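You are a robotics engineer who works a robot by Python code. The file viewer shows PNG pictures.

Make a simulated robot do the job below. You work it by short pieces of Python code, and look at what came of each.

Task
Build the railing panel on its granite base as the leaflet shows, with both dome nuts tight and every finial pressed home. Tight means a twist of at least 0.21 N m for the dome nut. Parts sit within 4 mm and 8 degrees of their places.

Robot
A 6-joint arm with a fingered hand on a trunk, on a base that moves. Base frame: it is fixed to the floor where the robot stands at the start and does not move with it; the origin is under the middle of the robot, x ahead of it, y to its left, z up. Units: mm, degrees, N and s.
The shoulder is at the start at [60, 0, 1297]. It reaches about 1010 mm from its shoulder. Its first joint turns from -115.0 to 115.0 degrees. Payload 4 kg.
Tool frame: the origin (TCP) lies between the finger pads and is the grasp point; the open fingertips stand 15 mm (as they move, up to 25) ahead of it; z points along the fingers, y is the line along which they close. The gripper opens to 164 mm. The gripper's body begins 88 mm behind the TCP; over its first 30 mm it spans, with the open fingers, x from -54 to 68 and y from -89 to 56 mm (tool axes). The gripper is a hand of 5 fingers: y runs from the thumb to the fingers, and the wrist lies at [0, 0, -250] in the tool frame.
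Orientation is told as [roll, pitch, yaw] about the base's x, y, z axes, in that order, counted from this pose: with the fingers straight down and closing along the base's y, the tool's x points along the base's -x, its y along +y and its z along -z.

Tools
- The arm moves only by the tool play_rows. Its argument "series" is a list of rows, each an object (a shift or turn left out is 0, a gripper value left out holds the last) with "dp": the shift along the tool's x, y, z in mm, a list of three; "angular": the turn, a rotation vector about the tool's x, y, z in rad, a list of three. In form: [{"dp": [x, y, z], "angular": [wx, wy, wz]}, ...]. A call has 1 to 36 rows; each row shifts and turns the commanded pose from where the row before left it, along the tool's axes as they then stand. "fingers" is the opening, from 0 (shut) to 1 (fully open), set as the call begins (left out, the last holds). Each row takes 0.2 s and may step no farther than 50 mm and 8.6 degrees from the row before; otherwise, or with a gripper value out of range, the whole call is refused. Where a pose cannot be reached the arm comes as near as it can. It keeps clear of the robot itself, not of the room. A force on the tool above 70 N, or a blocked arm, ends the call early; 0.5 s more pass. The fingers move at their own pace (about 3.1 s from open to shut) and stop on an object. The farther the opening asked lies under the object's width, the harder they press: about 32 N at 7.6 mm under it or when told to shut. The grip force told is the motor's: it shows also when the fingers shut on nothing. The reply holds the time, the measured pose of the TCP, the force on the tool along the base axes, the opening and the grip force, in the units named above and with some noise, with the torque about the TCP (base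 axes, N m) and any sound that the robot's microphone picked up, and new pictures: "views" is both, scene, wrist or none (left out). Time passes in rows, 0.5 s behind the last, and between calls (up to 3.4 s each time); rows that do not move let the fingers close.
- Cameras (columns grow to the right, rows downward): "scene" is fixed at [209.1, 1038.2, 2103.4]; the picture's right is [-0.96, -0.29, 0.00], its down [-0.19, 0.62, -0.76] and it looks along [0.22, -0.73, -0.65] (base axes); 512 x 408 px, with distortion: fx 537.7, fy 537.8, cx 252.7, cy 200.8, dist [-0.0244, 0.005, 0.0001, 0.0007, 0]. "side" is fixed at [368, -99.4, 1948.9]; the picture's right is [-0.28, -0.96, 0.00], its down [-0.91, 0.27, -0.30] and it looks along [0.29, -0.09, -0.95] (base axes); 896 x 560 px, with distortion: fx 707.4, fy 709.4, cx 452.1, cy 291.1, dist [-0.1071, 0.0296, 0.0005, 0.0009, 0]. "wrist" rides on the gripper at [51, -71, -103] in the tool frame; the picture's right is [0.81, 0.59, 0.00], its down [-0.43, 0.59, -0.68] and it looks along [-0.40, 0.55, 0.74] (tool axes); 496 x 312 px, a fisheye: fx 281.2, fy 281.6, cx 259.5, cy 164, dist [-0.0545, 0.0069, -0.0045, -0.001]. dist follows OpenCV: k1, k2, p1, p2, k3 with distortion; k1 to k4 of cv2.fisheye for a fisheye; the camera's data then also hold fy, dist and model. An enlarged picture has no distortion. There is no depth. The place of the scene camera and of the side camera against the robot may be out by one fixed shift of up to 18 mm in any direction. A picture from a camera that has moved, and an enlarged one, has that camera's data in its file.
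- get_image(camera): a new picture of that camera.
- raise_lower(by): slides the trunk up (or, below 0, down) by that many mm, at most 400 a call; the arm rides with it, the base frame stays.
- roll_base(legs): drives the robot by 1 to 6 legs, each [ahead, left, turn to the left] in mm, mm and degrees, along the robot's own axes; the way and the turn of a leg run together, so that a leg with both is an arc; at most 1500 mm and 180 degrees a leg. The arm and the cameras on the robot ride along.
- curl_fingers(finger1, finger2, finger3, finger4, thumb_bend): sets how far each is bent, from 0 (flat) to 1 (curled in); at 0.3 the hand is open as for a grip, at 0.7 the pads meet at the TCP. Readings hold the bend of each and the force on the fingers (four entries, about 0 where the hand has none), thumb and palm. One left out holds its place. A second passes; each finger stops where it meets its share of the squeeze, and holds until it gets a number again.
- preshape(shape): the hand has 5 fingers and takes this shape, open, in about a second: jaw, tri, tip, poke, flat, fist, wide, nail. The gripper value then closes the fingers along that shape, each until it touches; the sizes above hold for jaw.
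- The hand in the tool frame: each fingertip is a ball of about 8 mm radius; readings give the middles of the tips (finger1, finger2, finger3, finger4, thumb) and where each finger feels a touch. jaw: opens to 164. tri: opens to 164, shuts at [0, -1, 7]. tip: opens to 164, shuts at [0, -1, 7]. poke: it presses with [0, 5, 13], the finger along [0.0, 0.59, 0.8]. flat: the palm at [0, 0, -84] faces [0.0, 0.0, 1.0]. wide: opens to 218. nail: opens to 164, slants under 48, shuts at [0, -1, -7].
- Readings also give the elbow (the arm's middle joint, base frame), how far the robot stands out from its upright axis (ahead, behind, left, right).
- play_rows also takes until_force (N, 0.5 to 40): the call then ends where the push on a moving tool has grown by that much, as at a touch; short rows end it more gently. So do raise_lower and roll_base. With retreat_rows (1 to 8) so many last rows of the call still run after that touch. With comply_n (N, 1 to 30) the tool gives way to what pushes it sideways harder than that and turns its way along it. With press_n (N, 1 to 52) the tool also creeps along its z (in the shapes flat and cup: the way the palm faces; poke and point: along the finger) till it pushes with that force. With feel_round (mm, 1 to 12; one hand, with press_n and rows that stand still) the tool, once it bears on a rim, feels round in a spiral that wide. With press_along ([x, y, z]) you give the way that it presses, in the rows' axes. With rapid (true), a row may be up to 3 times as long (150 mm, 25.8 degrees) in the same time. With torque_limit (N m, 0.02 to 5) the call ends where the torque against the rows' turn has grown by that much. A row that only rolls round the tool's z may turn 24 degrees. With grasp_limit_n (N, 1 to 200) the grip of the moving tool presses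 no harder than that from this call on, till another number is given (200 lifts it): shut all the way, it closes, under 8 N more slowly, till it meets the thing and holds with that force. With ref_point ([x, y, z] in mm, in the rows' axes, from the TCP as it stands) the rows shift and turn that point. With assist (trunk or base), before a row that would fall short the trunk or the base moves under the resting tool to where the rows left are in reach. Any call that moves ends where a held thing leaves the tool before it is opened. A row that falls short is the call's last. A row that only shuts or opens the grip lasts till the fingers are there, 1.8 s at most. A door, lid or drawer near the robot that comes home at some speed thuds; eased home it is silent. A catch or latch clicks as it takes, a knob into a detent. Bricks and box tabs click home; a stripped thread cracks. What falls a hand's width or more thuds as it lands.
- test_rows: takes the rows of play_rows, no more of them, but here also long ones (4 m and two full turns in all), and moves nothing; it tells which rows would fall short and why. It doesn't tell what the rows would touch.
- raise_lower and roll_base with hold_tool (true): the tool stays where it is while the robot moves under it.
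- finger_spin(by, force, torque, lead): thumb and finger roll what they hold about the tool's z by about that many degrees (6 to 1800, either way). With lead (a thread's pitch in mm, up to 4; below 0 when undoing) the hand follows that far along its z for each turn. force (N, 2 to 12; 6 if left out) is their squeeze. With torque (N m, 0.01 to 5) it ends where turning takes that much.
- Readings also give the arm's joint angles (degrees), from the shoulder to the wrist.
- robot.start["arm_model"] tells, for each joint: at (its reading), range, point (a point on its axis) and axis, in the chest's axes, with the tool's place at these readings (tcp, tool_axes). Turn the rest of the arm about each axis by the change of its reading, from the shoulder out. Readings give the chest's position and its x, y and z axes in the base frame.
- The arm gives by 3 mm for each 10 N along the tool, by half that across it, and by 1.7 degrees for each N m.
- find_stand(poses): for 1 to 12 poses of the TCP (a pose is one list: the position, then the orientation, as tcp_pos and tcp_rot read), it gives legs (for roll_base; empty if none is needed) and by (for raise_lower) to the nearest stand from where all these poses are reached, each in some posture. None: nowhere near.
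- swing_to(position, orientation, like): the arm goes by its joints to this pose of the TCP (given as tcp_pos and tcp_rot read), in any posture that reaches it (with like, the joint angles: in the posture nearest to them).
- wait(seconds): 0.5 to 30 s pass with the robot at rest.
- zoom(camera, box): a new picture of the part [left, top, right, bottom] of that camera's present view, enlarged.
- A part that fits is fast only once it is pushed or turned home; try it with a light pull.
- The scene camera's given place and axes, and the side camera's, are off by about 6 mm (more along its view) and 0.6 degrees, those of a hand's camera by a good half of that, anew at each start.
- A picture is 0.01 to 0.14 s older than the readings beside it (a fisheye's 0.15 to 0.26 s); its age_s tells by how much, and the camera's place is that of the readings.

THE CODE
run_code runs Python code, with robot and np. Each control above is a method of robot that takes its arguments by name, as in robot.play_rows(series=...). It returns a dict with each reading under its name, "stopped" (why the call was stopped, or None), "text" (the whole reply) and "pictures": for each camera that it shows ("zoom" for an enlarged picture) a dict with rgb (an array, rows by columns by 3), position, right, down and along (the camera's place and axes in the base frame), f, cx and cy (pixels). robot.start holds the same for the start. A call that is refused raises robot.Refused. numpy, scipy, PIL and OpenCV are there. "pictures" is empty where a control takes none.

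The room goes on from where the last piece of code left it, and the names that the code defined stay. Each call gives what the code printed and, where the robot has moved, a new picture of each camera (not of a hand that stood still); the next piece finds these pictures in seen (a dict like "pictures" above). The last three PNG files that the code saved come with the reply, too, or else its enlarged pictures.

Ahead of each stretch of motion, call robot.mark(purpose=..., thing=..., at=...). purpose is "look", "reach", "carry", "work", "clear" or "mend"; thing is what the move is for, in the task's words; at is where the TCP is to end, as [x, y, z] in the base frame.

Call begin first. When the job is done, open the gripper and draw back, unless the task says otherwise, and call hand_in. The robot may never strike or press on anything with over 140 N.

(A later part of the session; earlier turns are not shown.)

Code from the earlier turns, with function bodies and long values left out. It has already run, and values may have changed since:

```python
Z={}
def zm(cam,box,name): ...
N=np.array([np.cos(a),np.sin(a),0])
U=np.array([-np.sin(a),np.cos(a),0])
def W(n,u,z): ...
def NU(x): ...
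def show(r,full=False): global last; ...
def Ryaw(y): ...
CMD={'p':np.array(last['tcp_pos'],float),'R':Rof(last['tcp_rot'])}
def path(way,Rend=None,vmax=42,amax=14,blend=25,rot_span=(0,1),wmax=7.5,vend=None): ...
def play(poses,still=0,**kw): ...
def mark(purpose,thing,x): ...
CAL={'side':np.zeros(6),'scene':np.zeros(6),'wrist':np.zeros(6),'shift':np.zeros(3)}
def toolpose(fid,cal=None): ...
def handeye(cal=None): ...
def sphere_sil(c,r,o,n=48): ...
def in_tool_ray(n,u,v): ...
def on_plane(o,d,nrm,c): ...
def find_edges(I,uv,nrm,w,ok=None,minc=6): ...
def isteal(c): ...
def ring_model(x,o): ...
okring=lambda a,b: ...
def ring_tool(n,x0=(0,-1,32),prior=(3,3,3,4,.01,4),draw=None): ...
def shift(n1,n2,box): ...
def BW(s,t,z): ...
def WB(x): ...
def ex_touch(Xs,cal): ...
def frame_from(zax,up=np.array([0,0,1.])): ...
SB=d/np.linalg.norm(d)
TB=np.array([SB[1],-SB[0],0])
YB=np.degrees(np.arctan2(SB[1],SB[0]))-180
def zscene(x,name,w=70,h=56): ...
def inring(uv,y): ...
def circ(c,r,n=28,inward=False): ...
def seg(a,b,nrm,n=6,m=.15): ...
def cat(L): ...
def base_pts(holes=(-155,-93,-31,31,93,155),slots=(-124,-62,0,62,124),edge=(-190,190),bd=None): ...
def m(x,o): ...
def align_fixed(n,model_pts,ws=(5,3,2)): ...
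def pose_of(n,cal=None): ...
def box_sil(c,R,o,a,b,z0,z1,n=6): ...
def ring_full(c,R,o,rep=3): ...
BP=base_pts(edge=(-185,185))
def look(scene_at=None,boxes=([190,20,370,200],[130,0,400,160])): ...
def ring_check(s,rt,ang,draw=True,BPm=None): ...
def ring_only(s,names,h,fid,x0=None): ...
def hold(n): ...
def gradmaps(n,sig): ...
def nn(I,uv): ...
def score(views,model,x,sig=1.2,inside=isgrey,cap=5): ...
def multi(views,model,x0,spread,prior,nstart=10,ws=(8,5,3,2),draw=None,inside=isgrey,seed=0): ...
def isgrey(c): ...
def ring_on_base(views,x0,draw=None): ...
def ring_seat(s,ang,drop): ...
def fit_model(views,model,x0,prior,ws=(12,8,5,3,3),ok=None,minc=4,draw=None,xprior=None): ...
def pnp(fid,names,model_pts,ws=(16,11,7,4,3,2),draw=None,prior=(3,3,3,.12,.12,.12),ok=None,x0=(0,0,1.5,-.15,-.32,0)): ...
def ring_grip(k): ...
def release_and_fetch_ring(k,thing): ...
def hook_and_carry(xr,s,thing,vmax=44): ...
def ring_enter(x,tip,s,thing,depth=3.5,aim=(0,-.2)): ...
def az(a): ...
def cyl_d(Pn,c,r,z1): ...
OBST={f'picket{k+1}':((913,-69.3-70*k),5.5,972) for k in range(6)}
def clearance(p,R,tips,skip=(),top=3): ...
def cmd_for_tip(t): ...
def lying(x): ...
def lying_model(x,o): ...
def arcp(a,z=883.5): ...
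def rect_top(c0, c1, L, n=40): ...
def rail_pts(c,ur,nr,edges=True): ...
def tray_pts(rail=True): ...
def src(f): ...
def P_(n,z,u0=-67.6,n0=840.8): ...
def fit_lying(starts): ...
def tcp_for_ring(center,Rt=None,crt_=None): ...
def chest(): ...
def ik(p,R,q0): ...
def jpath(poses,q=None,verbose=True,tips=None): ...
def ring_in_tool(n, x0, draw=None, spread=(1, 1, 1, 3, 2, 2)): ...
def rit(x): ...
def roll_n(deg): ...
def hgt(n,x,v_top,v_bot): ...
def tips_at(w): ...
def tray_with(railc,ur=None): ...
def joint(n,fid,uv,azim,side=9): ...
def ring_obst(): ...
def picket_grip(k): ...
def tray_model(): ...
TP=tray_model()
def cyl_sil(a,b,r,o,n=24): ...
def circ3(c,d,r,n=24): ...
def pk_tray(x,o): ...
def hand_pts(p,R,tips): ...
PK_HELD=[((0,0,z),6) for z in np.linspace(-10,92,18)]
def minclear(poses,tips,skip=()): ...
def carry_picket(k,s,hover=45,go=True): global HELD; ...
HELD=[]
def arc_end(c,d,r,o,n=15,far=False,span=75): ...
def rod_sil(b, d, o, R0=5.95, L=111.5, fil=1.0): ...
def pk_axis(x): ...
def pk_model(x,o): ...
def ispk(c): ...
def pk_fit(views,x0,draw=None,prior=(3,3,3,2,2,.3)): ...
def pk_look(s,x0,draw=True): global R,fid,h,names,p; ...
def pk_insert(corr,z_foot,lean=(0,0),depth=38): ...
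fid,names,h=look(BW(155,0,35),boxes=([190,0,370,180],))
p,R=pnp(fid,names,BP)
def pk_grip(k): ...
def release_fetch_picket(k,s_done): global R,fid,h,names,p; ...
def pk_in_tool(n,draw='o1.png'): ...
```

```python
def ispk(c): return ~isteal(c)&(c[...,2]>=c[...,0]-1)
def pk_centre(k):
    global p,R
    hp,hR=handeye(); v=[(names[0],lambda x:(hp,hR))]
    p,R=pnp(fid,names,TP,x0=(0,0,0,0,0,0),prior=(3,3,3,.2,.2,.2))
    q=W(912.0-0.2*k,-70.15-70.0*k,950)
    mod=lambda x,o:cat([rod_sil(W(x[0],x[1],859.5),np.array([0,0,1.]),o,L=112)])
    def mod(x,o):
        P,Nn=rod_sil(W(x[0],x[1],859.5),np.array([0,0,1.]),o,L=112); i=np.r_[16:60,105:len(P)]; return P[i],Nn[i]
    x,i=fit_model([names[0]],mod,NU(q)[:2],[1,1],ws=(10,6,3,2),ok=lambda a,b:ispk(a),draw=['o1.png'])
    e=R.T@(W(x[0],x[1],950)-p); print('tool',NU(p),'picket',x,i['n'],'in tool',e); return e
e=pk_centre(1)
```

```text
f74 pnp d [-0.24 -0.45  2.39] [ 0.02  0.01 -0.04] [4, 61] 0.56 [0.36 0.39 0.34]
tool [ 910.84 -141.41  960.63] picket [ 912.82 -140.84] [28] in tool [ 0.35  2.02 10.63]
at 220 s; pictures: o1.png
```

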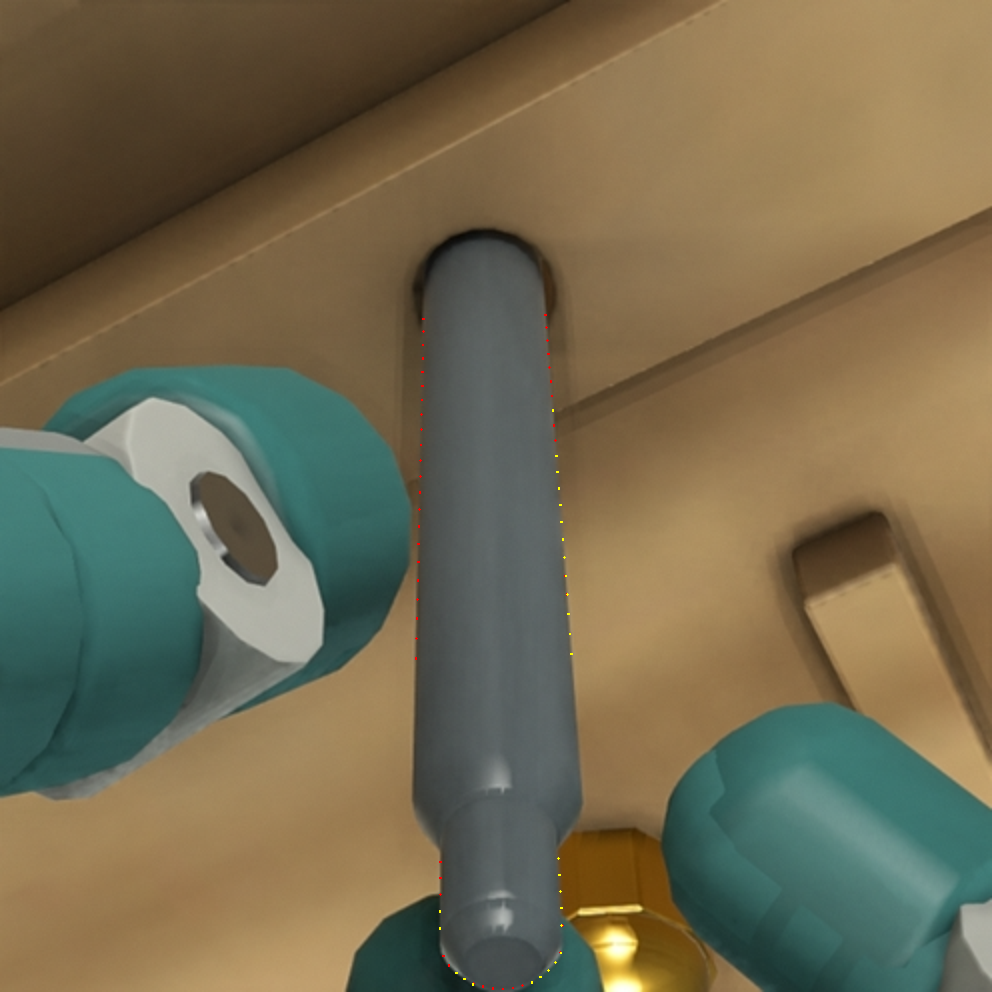

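```python
CMD['p']=CMD['p']+0.8*N-0.2*U+[0,0,2.1]
def grab_carry_picket(k,s,e,off=(-.7,.7)):
    global HELD
    g=CMD['p']+CMD['R']@np.array([e[0]-.1,e[1]-.8,e[2]-6.2])
    if np.linalg.norm(g-CMD['p'])>1.6: r=play(path([g],amax=3))
    r=play(hold(1),fingers=0.0,grasp_limit_n=9); print(r['fingertips'])
    if min(r['finger forces'][1:3])<1.5 or r['finger forces'][4]<3 or not 6<r['width']<11: print('GRIP?'); return None
    tgt=BW(s+off[0],off[1],99.2); p0=CMD['p'].copy(); R_=CMD['R'].copy(); n0,u0,_=NU(p0)
    lift=[(p0+[0,0,z],R_) for z in (2.5,7,13,20,29)]
    via=W(815,min(u0+110,20),1085)
    down=[(tgt+[0,0,z],Ryaw(YB)) for z in (33,23,14,7,2.5,0)]
    CMD['p']=lift[-1][0].copy(); ps=path([p0+[0,0,85],via,tgt+26*TB-14*SB+[0,0,72],tgt+[0,0,44]],Ryaw(YB),vmax=46,amax=12,vend=7,blend=[35,70,28],rot_span=(.15,.85)); CMD['p']=p0
    HELD=PK_HELD; OBST.pop(f'picket{k+1}',None); mc=minclear(lift+ps,last['fingertips']); print(len(lift+ps+down),'least clearance',mc); HELD=[]
    if mc[0]<3: return None
    mark('carry',f'picket {k+1}',BW(s,0,74)); r=play(lift+ps+down,still=1 if len(lift+ps+down)<36 else 0)
    return pk_look(s,[s,0,3.5,.5,.4,112])
res=grab_carry_picket(1,93,e)
```

```text
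t 220.5 stop None | nuz [ 912.62 -141.45  953.8 ] rot [0.1, -0.2, -102.9] F [0.21 0.29 0.6 ] M [-0.02, 0.02, 0.01] w 29.5 grip 0.0 [0.0, 0.0, 0.0, 0.1, 0.1, 0.0]
    ["joints allow a turn about the tool's z of: [180.0, -160.0]"]
    cmd [ 914.87 -139.64  952.67] meas-cmd [-2.25 -1.81  1.13]
t 222.4 stop None | nuz [ 912.68 -141.32  953.3 ] rot [0.1, -0.2, -102.9] F [0.8  0.73 0.2 ] M [0.0, -0.03, 0.0] w 9.3 grip 8.8 [0.0, 4.8, 5.4, 0.1, 7.0, 0.0]
    ['mean force: [0.03, 0.08, 0.34]', 'touch: [-, [3.2, 4.6, 5.9], [-3.2, 3.7, 7.2], -, [0.1, -7.1, 6.5]]', "joints allow a turn about the tool's z of: [180.0, -160.0]"]
    cmd [ 914.87 -139.64  952.67] meas-cmd [-2.19 -1.68  0.63]
[[101.8, -33.6, -2.3], [7.0, 8.8, 6.2], [-7.6, 8.0, 6.7], [-101.4, -33.3, -2.2], [-0.2, -13.1, 6.5]]
30 least clearance (9.6, 'ring62_3', 23)
t 228.8 stop None | nuz [ 657.53  369.79 1014.5 ] rot [0.1, -0.2, -102.9] F [-0.8   0.13 -1.  ] M [0.0, -0.03, 0.0] w 9.4 grip 9.2 [0.0, 5.2, 5.3, 0.0, 6.7, 0.1]
    ['touch: [-, [2.9, 4.9, 6.2], [-3.8, 5.0, 6.0], -, [-0.2, -7.5, 6.2]]', "joints allow a turn about the tool's z of: [120.0, -210.0]"]
    cmd [ 658.67  371.55 1016.21] meas-cmd [-1.13 -1.76 -1.71]
f75 pnp d [-1.66  0.47  3.04] [-0.16 -0.31 -0.02] [49, 166] 0.44 [0.23 0.15 0.33]
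h75 shift [0.18 0.16] [204] 0.32
tool in B [ 92.02  -2.7  100.62] cmd [92.3  0.7 99.2]
foot [ 93.53  -0.17   3.03   0.51  -0.08 111.99] [17, 31] 0.47 | in tool foot [ 2.04  1.75 97.6 ] grip [2.36 2.34 6.6 ]
foot [ 91.22  -2.16   2.99   1.16  -0.51 111.84] [125] 0.44 | in tool foot [-0.27 -0.23 97.63] grip [ 1.08 -0.32  6.64]
at 229 s; pictures: scene, wrist, side, o1.png, o2.png, o3.png
```

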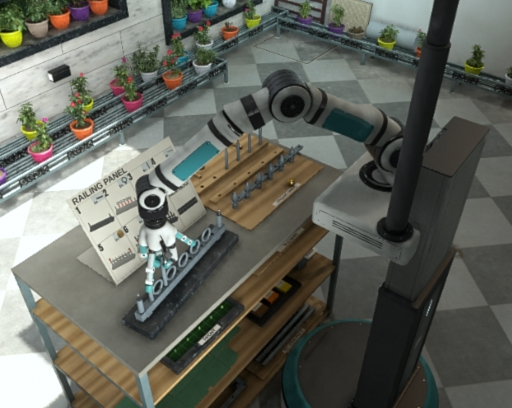

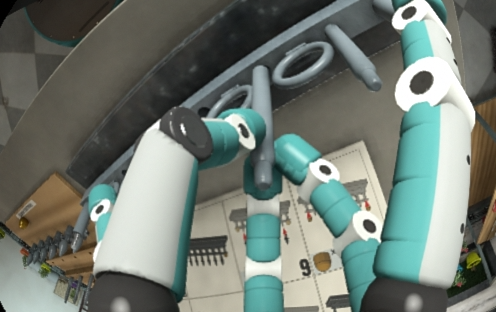

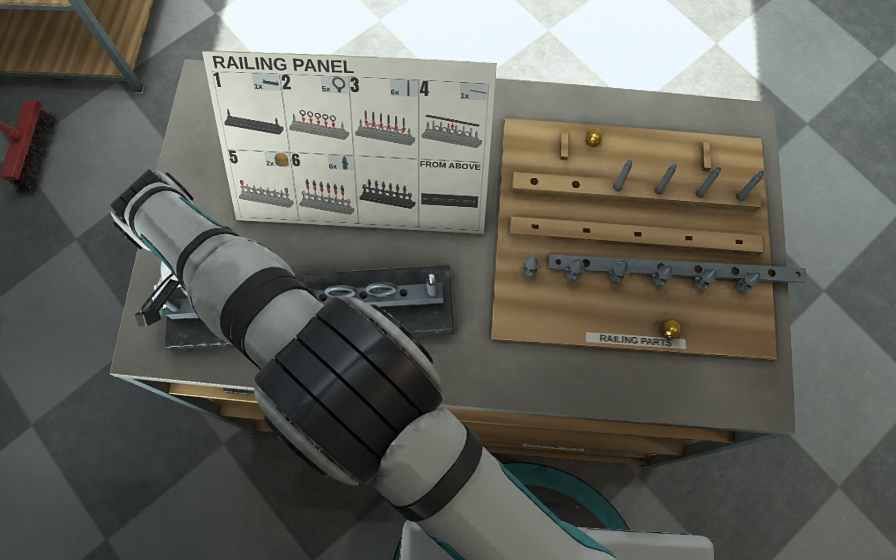

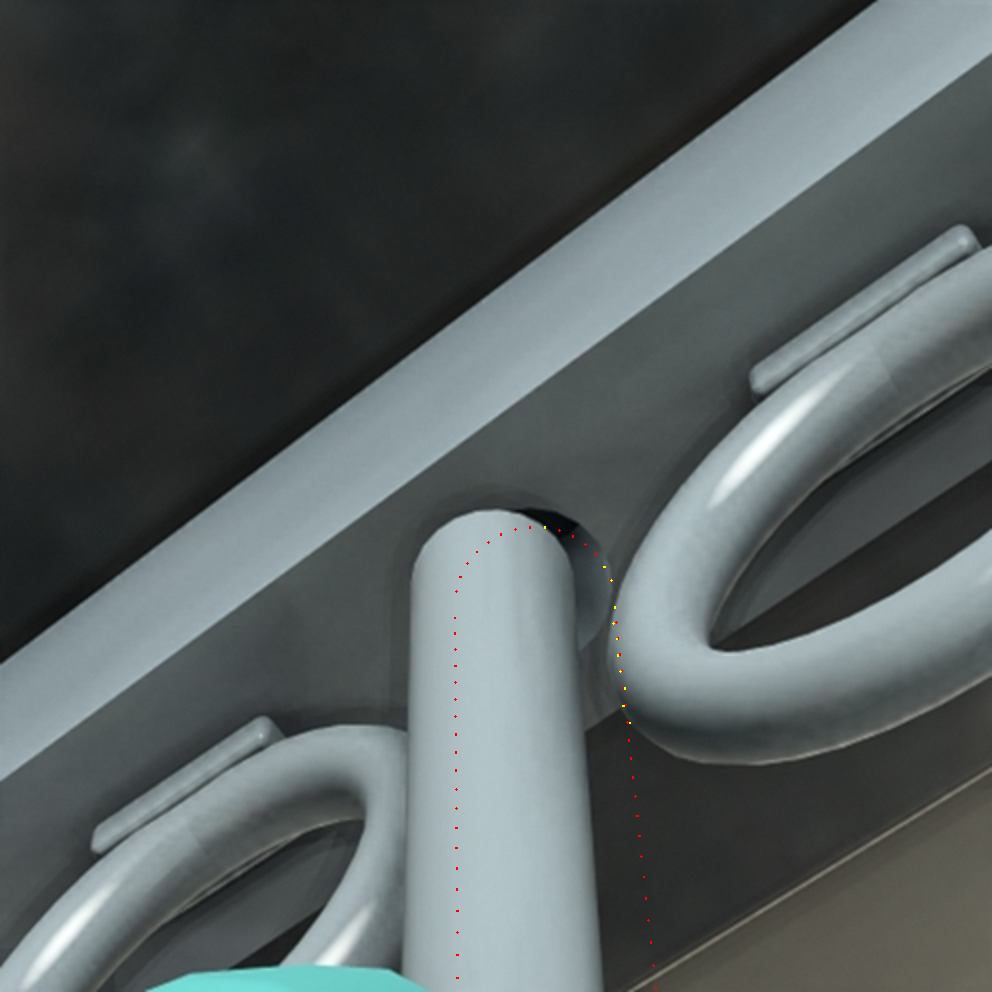

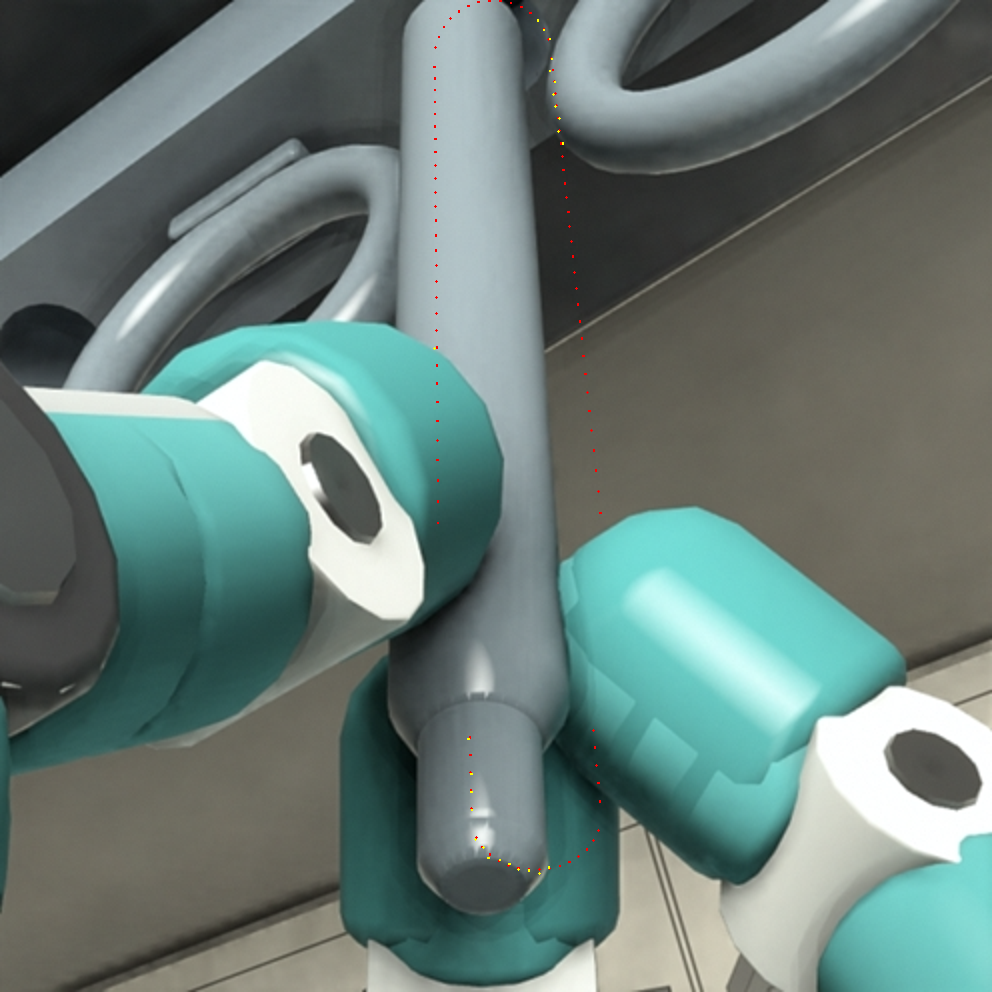

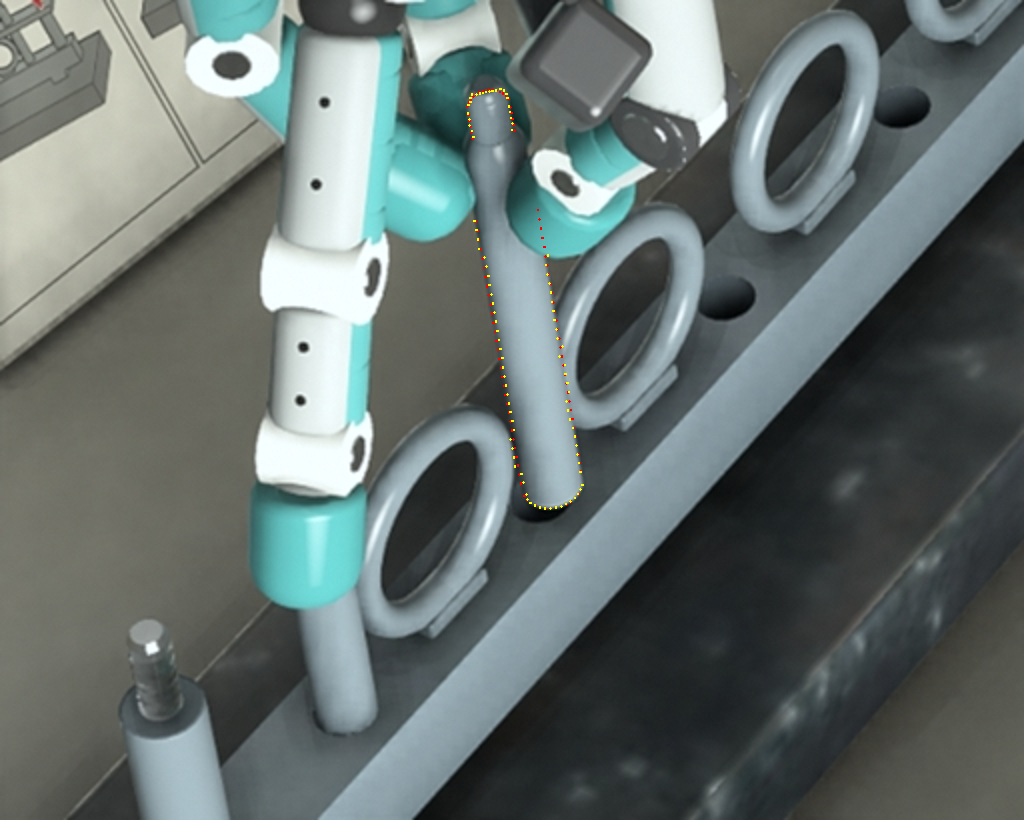

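```python
def pk_est(draw=True,zf=96):
    x0=np.r_[WB(p+R@np.array([-.3,-.3,zf])),.5,.2,112]
    xb,i=multi([names[0],names[2]],pk_model,x0,[.8,.8,1.5,.6,.6,.05],[3,3,3,2,2,.2],nstart=6,inside=ispk,draw=['o1.png','o2.png'] if draw else None)
    b,d=pk_axis(xb); print('wrist foot',xb,i['n'],i['med'],'| in tool foot',R.T@(b-p),'grip',R.T@(b+(R[:,2]@(b-p)-6.5)*d-p))
    xc=pk_fit([h],xb,prior=(1,1,1,.5,.5,.3),draw=['o3.png'] if draw else None); return xb,xc
def pk_look(s,x0=None,draw=True):
    global fid,names,h,p,R
    fid,names,h=look(BW(s,0,25),boxes=([218,25,304,111],[130,0,400,160],[200,70,330,200]))
    CAL[fid]=np.r_[0,0,0,0,-.3,0]
    p,R=pnp(fid,names[:2],BP); align_fixed(h,BP); print('tool in B',WB(p),'cmd',WB(CMD['p']),'read',WB(np.array(last['tcp_pos'])))
    return pk_est(draw)
xb,xc=pk_est()
```

```text
wrist foot [ 91.79  -3.13   3.01   0.22   0.1  111.86] [86, 93] 0.4 | in tool foot [ 0.29 -1.21 97.61] grip [ 0.16 -0.33  6.5 ]
foot [ 91.43  -2.41   3.33   1.05  -0.37 111.68] [125] 0.49 | in tool foot [-0.06 -0.48 97.29] grip [ 1.11 -0.35  6.3 ]
at 229 s; pictures: o1.png, o2.png, o3.png
```

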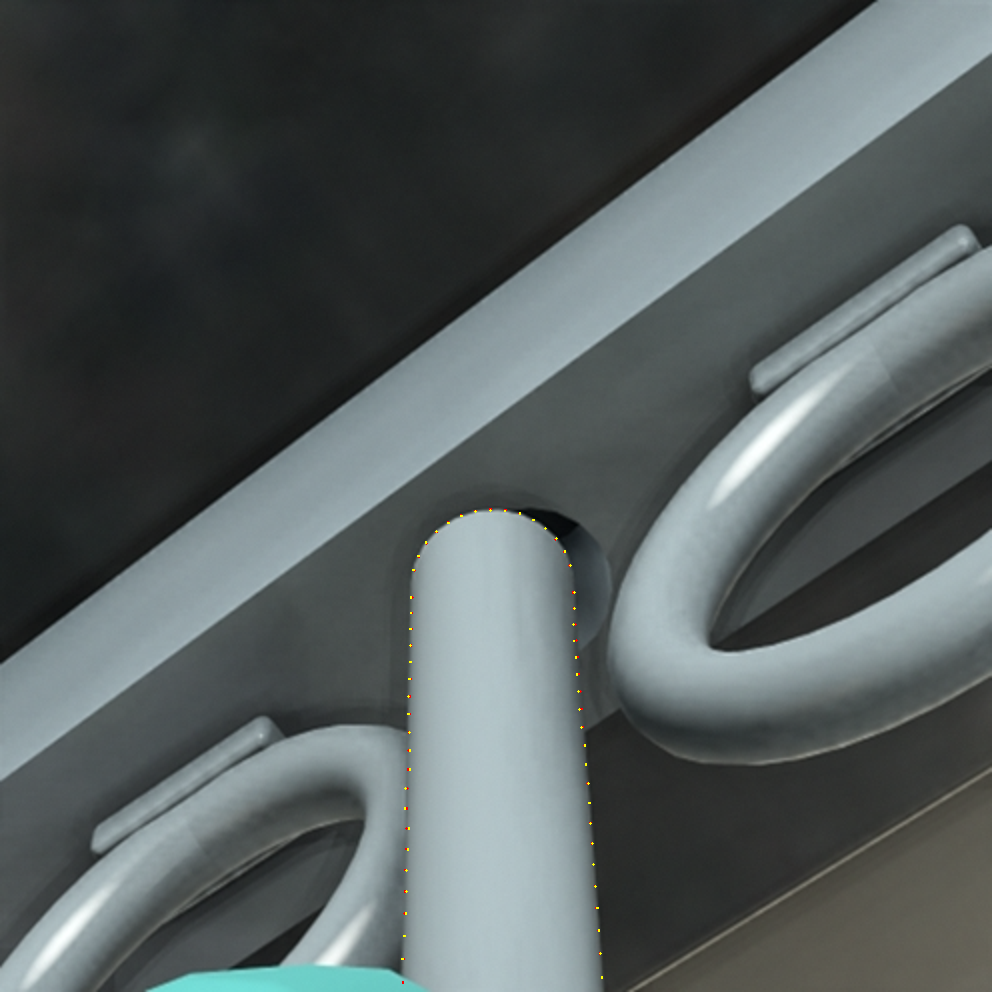

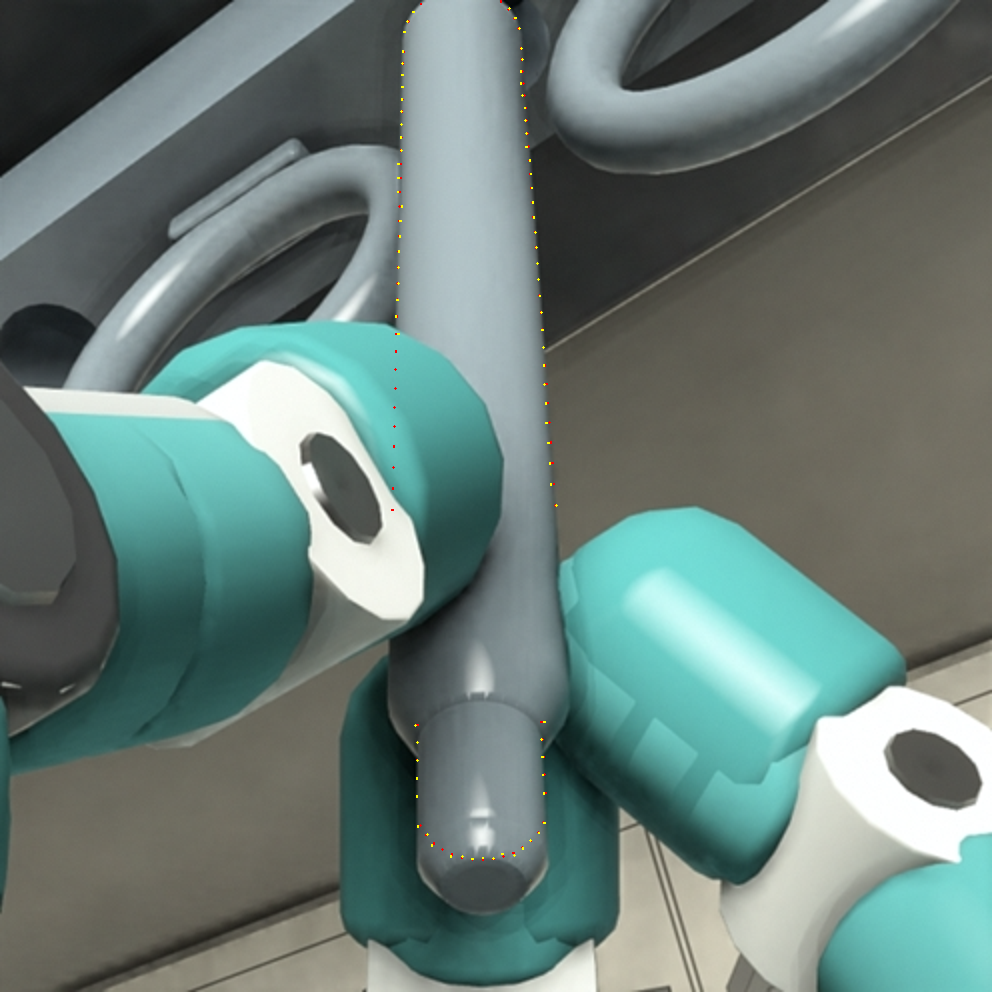

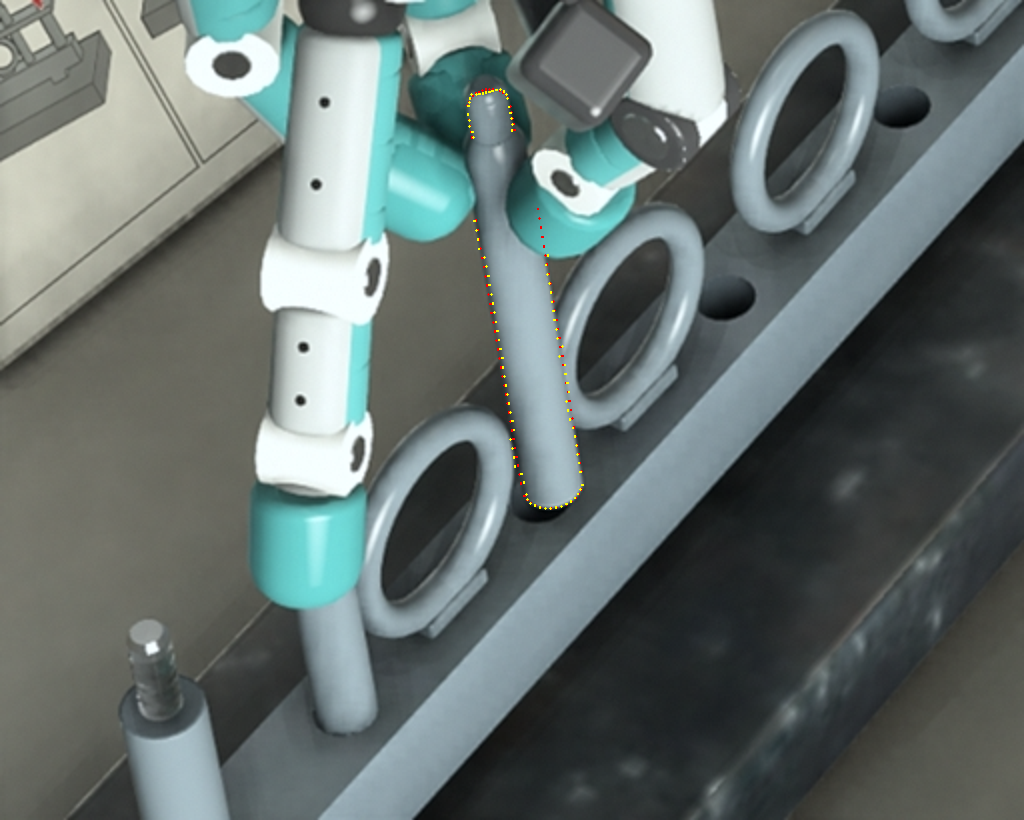

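```python
def okpk(a,b):
    g=ispk(a)
    if len(g)==130: g[105:120]&=isteal(b)[105:120]
    return g
def pk_est(draw=True,zf=96):
    best=None
    for dz in (-2.5,-1,.5,2):
        for dx in ((0,0),(.8,.6),(-.8,-.6)):
            x0=np.r_[WB(p+R@np.array([-.2+dx[0],-.5+dx[1],zf+dz])),.4,.2,112]
            x,i=fit_model([names[0],names[2]],pk_model,x0,[3,3,3,1.5,1.5,.15],ws=(12,8,5,3,2),ok=okpk); sc=sum(i['n'])/(i['med']+.4)
            if best is None or sc>best[0]: best=(sc,x)
    xb,i=fit_model([names[0],names[2]],pk_model,best[1],[3,3,3,1.5,1.5,.15],ws=(3,2),ok=okpk,draw=['o1.png','o2.png'] if draw else None)
    b,d=pk_axis(xb); print('wrist foot',xb,i['n'],i['med'],'| in tool foot',R.T@(b-p),'grip',R.T@(b+(R[:,2]@(b-p)-6.5)*d-p))
    xc,i=fit_model([h],pk_model,xb,(1,1,.5,.5,.5,.15),ws=(6,4,3,2),ok=okpk,draw=['o3.png'] if draw else None); print('scene foot',xc,i['n'],i['med']); return xb,xc
xb,xc=pk_est()
```

```text
wrist foot [ 92.39  -3.94   5.29  -0.76   1.46 111.98] [84, 91] 0.26 | in tool foot [ 0.87 -2.   95.31] grip [-0.78  0.97  6.56]
scene foot [ 92.74  -3.67   5.21  -0.28   1.06 111.94] [122] 0.27
at 229 s; pictures: o1.png, o2.png, o3.png
```

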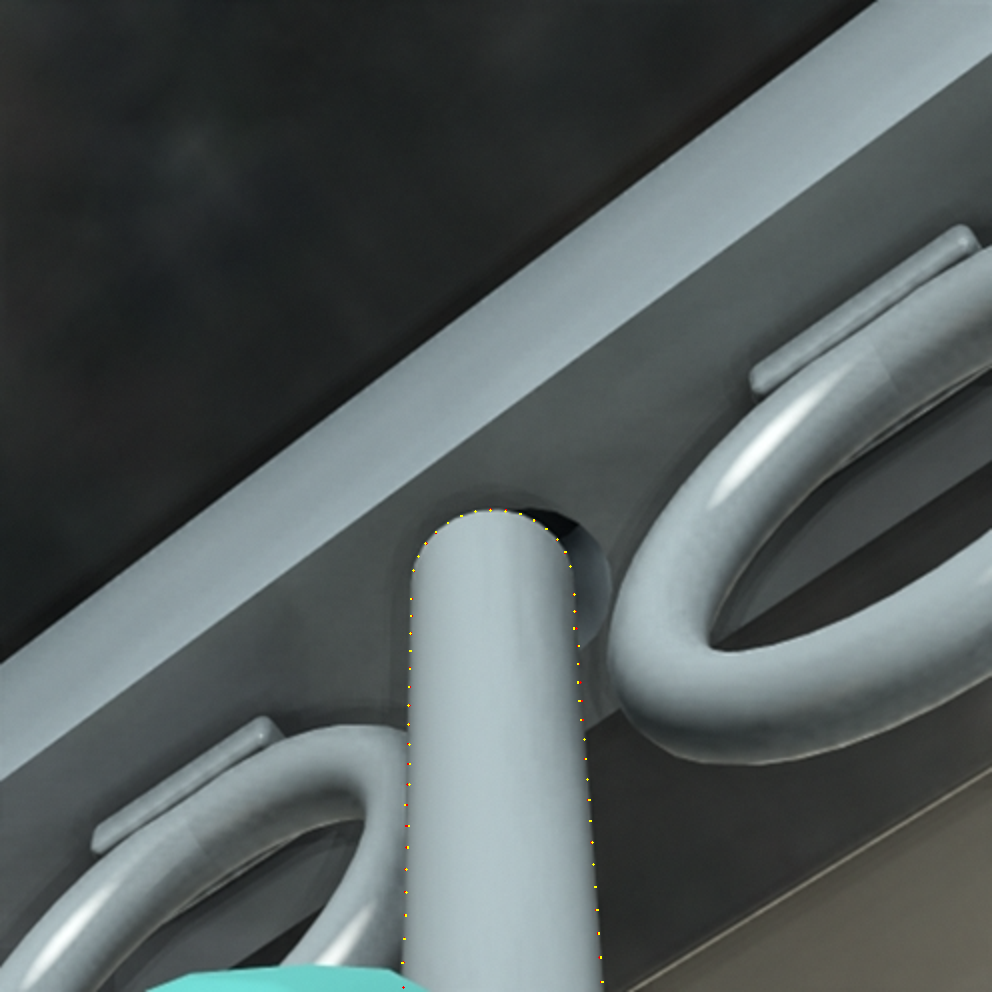

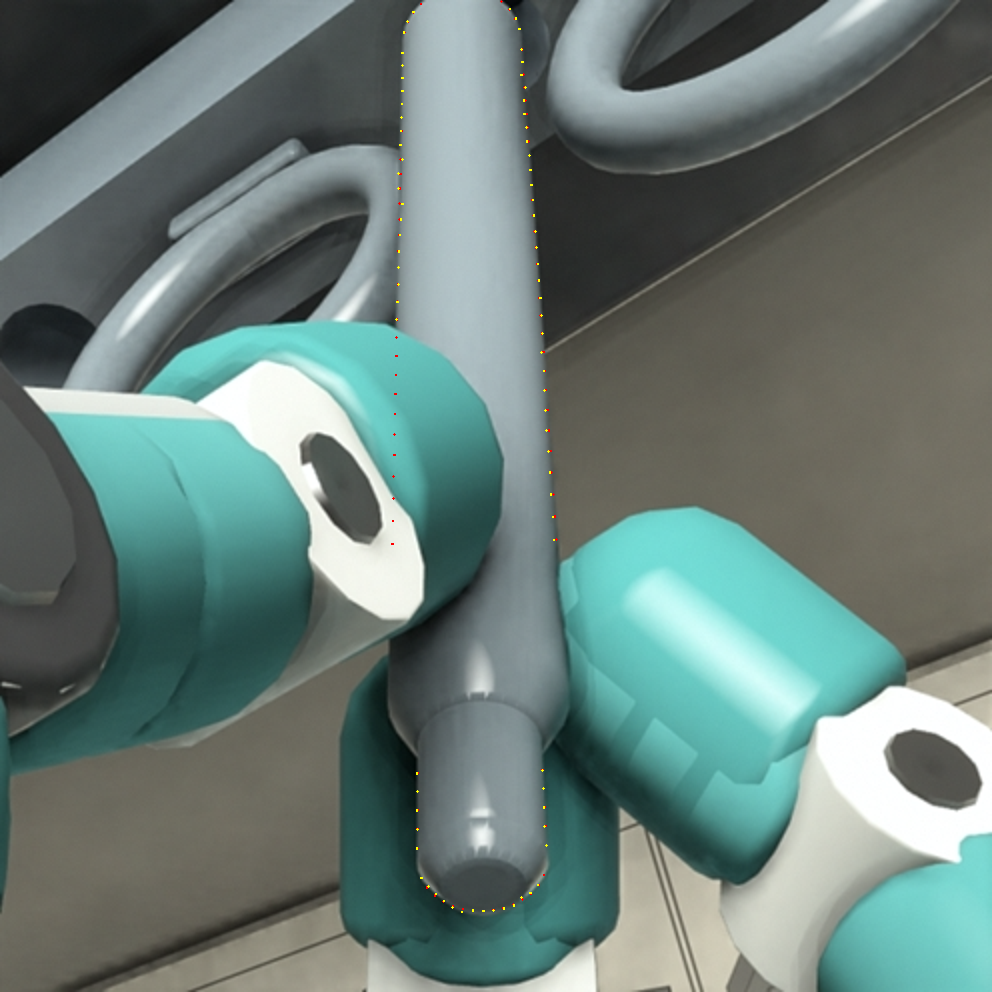

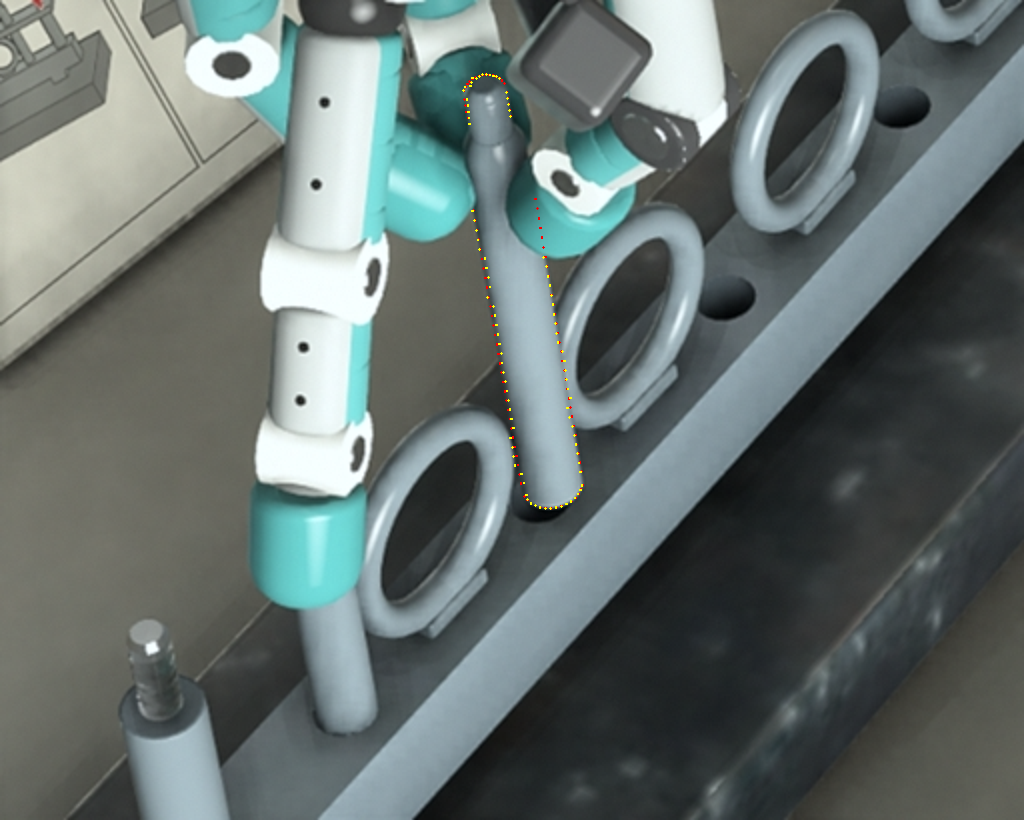

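```python
def pk_insert(s,x,depth=22.4,gain=.45):
    corr=np.array([s-x[0],-x[1]]); nn_=np.linalg.norm(corr); corr=corr*(1+min(gain,.25*nn_)/max(nn_,1e-3)); z_foot=x[2]
    p0=CMD['p'].copy(); c=corr[0]*SB+corr[1]*TB; l=-(np.radians(x[3])*SB+np.radians(x[4])*TB)*80; R_=CMD['R']
    ps=([(p0+.6*c+[0,0,-.15*z_foot],R_)] if nn_>2 else [])+[(p0+c+[0,0,-.35*z_foot],R_),(p0+c+[0,0,-z_foot+.6],R_),(p0+c+[0,0,-z_foot-1.8],R_),(p0+c+.3*l+[0,0,-z_foot-5.5],R_)]
    ps+=[(p0+c+f*l+[0,0,-z_foot-d],R_) for f,d in ((.7,10.3),(1,15),(1,19.2),(1,depth-.6),(1,depth+.6))]
    off=np.array(last['tcp_pos'])-p0; z0=last['tcp_pos'][2]
    mark('work','picket',ps[-1][0]); r=play(ps,until_force=4.5); went=z0-r['tcp_pos'][2]; print('went down',round(went,1),'of',round(z_foot+depth,1))
    if r['stopped']: CMD['p']=np.array(r['tcp_pos'])-off
    return went>z_foot+depth-2.2
ok=pk_insert(93,(xb+xc)/2)
zscene(BW(93,0,35),'hb')
```

```text
t 231.0 stop None | nuz [659.22 372.99 987.3 ] rot [0.2, -0.2, -102.9] F [ 0.33 -0.3  -0.5 ] M [0.04, -0.01, -0.01] w 9.5 grip 8.8 [0.0, 5.4, 5.2, 0.1, 6.6, 0.0]
    ['touch: [-, [2.8, 5.1, 6.0], [-3.2, 4.7, 7.4], -, [-0.1, -6.4, 5.8]]', "joints allow a turn about the tool's z of: [120.0, -210.0]"]
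    cmd [660.98 373.09 987.96] meas-cmd [-1.76 -0.1  -0.66]
went down 27.2 of 27.6
at 231 s; pictures: scene, wrist, side, hb.png
```

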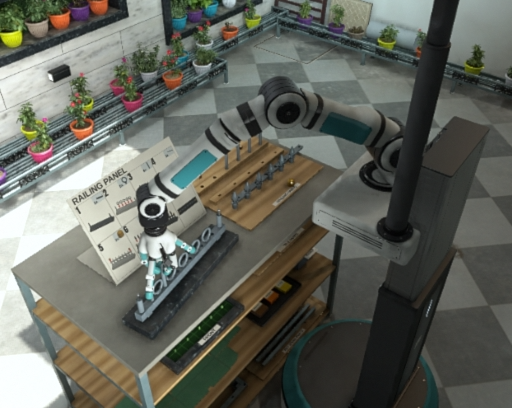

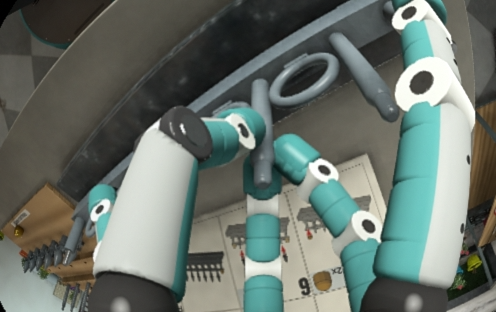

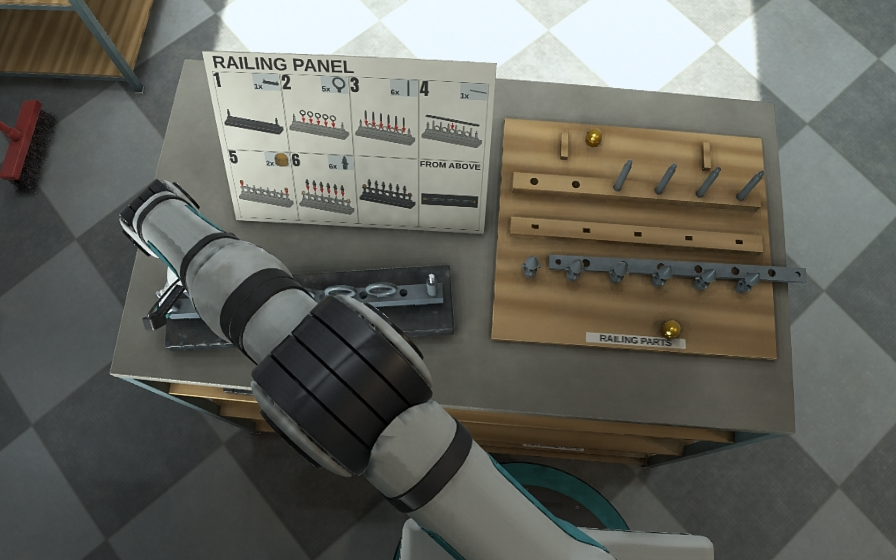

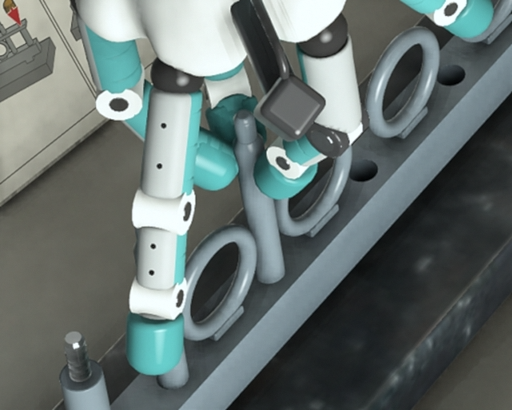

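```python
def pk_grip(k): return W(912.0-0.2*k+2.6,-70.15-70.0*k+0.4,953.5)
def release_fetch_picket(k,s_done):
    global fid,names,h,p,R
    p0=CMD['p'].copy(); mark('clear',f'picket {k}',p0+[0,0,45])
    r=play(hold(1),fingers=0.175)
    q=NU(BW(s_done,0,0)); OBST[f'set{s_done}']=((q[0],q[1]),6,1006.6)
    g=pk_grip(k); mark('reach',f'picket {k+1}',g)
    ps=path([p0+[0,0,64],W(830,max(NU(g)[1]+60,-300),1035),g+[0,0,66],g],Ryaw(YB),vmax=46,amax=12,vend=5,blend=[28,80,34],rot_span=(.15,.85))
    print(len(ps),'least clearance',minclear(ps,tips_at(29)))
    r=play(ps,still=1)
    fid,names,h=look(None,boxes=([200,50,330,190],[130,0,400,160]))
    return pk_centre(k)
e=release_fetch_picket(2,93)
```

```text
t 232.7 stop None | nuz [658.75 372.81 987.  ] rot [0.1, -0.2, -102.9] F [0.33 0.55 0.  ] M [0.02, 0.02, -0.02] w 27.8 grip 0.1 [0.1, 0.0, 0.0, 0.1, 0.0, 0.0]
    ['mean force: [0.03, 0.03, 0.41]', "joints allow a turn about the tool's z of: [120.0, -210.0]"]
    cmd [660.98 373.09 987.96] meas-cmd [-2.23 -0.28 -0.96]
23 least clearance (3.8, 'set93', 0)
t 237.7 stop None | nuz [ 909.47 -212.07  952.3 ] rot [0.1, -0.1, -102.9] F [-0.22 -0.83 -0.7 ] M [0.01, -0.01, 0.01] w 27.8 grip 0.1 [0.1, 0.0, 0.0, 0.0, 0.0, 0.0]
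    ["joints allow a turn about the tool's z of: [180.0, -150.0]"]
    cmd [ 914.2  -209.75  953.5 ] meas-cmd [-4.73 -2.32 -1.2 ]
f76 pnp d [ 0.15 -0.69  1.76] [ 0.05 -0.03 -0.  ] [6, 53] 0.58 [0.56 0.9  0.46]
tool [ 908.95 -212.73  955.22] picket [ 912.36 -210.36] [26] in tool [1.92 3.67 5.22]
at 238 s; pictures: scene, wrist, side, w76_0.png, w76_1.png, o1.png
```

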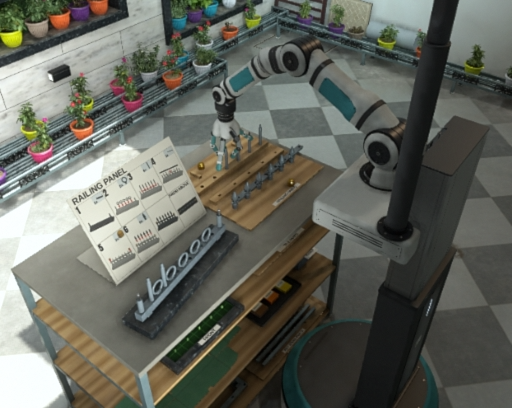

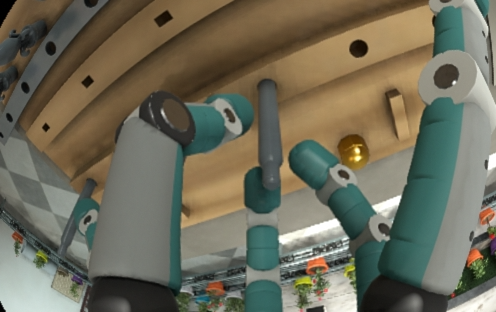

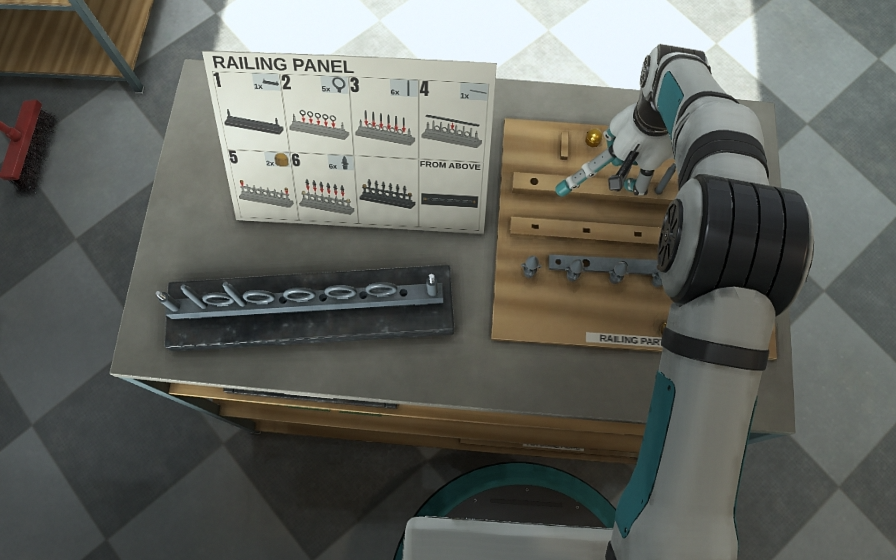

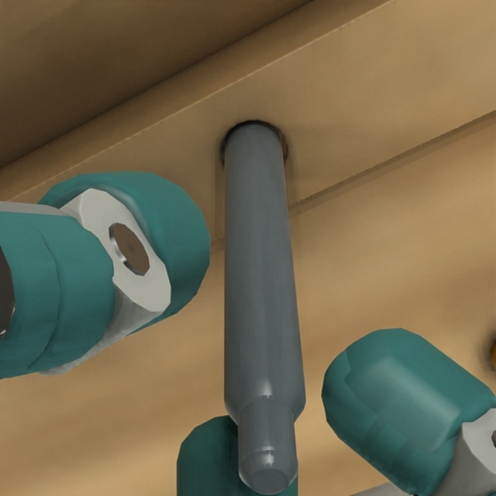

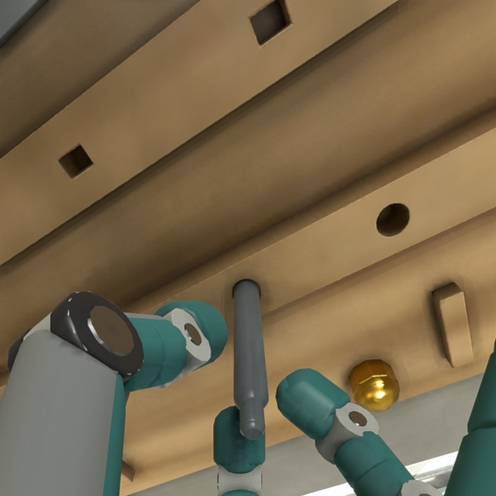

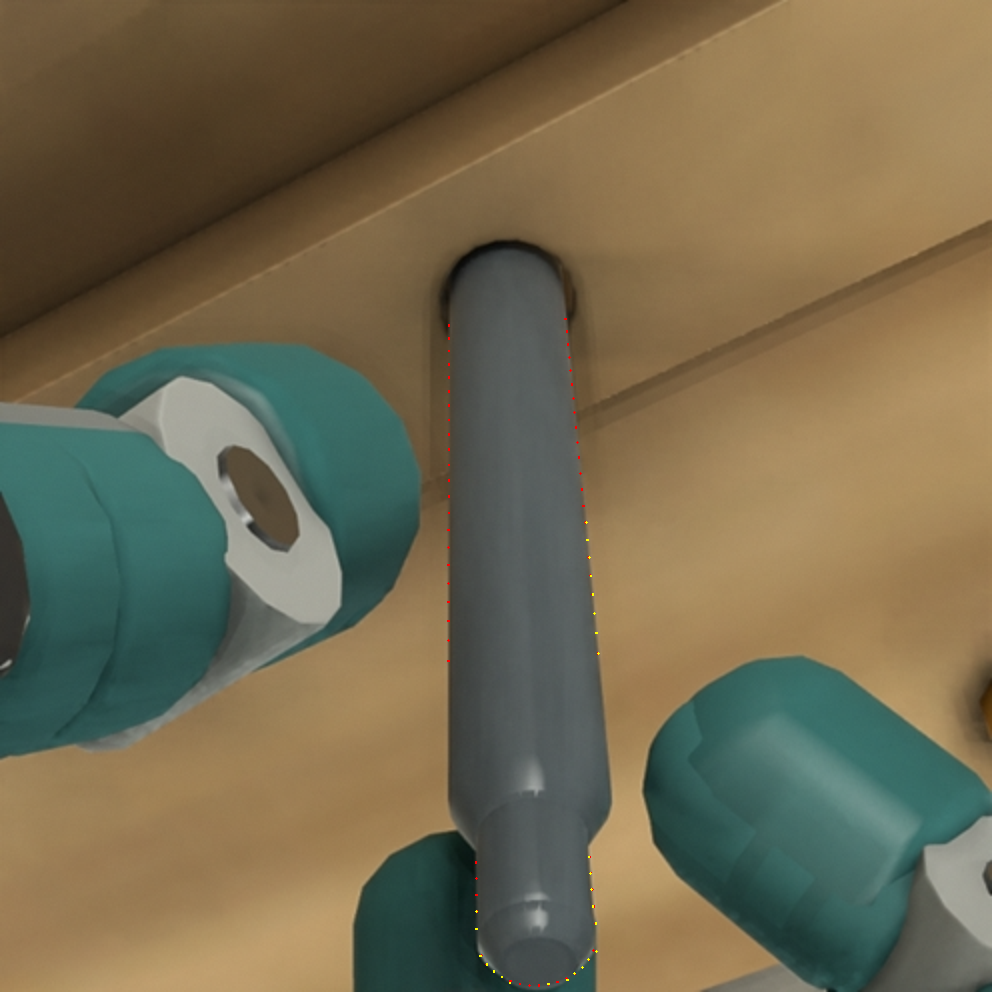

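```python
res=grab_carry_picket(2,31,e,off=(0.3,3.8))
```

```text
t 238.4 stop None | nuz [ 913.23 -210.44  955.8 ] rot [0.1, -0.2, -102.9] F [-0.25  0.66  0.1 ] M [-0.01, -0.01, 0.02] w 27.8 grip 0.1 [0.0, 0.0, 0.1, 0.0, 0.0, 0.1]
    ["joints allow a turn about the tool's z of: [180.0, -150.0]"]
    cmd [ 916.8  -207.56  954.48] meas-cmd [-3.57 -2.88  1.32]
t 240.1 stop None | nuz [ 913.14 -210.48  955.5 ] rot [0.1, -0.1, -102.9] F [-0.32 -0.01 -0.5 ] M [0.0, 0.01, -0.02] w 9.7 grip 9.2 [0.1, 5.1, 4.5, 0.1, 7.4, 0.0]
    ['mean force: [0.07, 0.03, -0.04]', 'touch: [-, [3.0, 4.1, 6.3], [-4.2, 3.5, 5.1], -, [0.1, -6.4, 5.5]]', "joints allow a turn about the tool's z of: [180.0, -150.0]"]
    cmd [ 916.8  -207.56  954.48] meas-cmd [-3.66 -2.92  1.02]
[[102.9, -34.2, -2.4], [6.6, 9.0, 5.8], [-6.5, 8.9, 6.2], [-99.9, -32.4, -0.3], [0.6, -12.2, 5.4]]
30 least clearance (8.1, 'picket4', 0)
t 246.5 stop None | nuz [ 665.94  311.63 1014.8 ] rot [0.1, -0.2, -102.9] F [ 0.25  0.2  -0.2 ] M [-0.02, 0.02, -0.01] w 9.1 grip 9.1 [0.0, 4.7, 5.1, 0.0, 7.5, 0.0]
    ['touch: [-, [4.1, 3.5, 6.2], [-3.0, 4.8, 5.9], -, [0.0, -5.9, 5.3]]', "joints allow a turn about the tool's z of: [130.0, -210.0]"]
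    cmd [ 669.96  311.53 1016.21] meas-cmd [-4.03  0.1  -1.41]
f77 pnp d [-0.45 -0.69  1.86] [-0.23 -0.31 -0.12] [58, 204] 0.42 [0.21 0.15 0.23]
h77 shift [0.38 0.01] [214] 0.43
tool in B [ 31.91  -0.49 100.62] cmd [31.3  3.8 99.2] read [31.94 -0.18 97.79]
wrist foot [ 31.55  -0.28   4.7   -0.13   0.49 111.99] [84, 99] 0.19 | in tool foot [ 0.27 -0.59 95.92] grip [-0.52  0.92  6.52]
scene foot [ 32.24  -1.51   4.37   0.03   0.45 111.99] [121] 0.17
at 247 s; pictures: scene, wrist, side, o1.png, o2.png, o3.png
```

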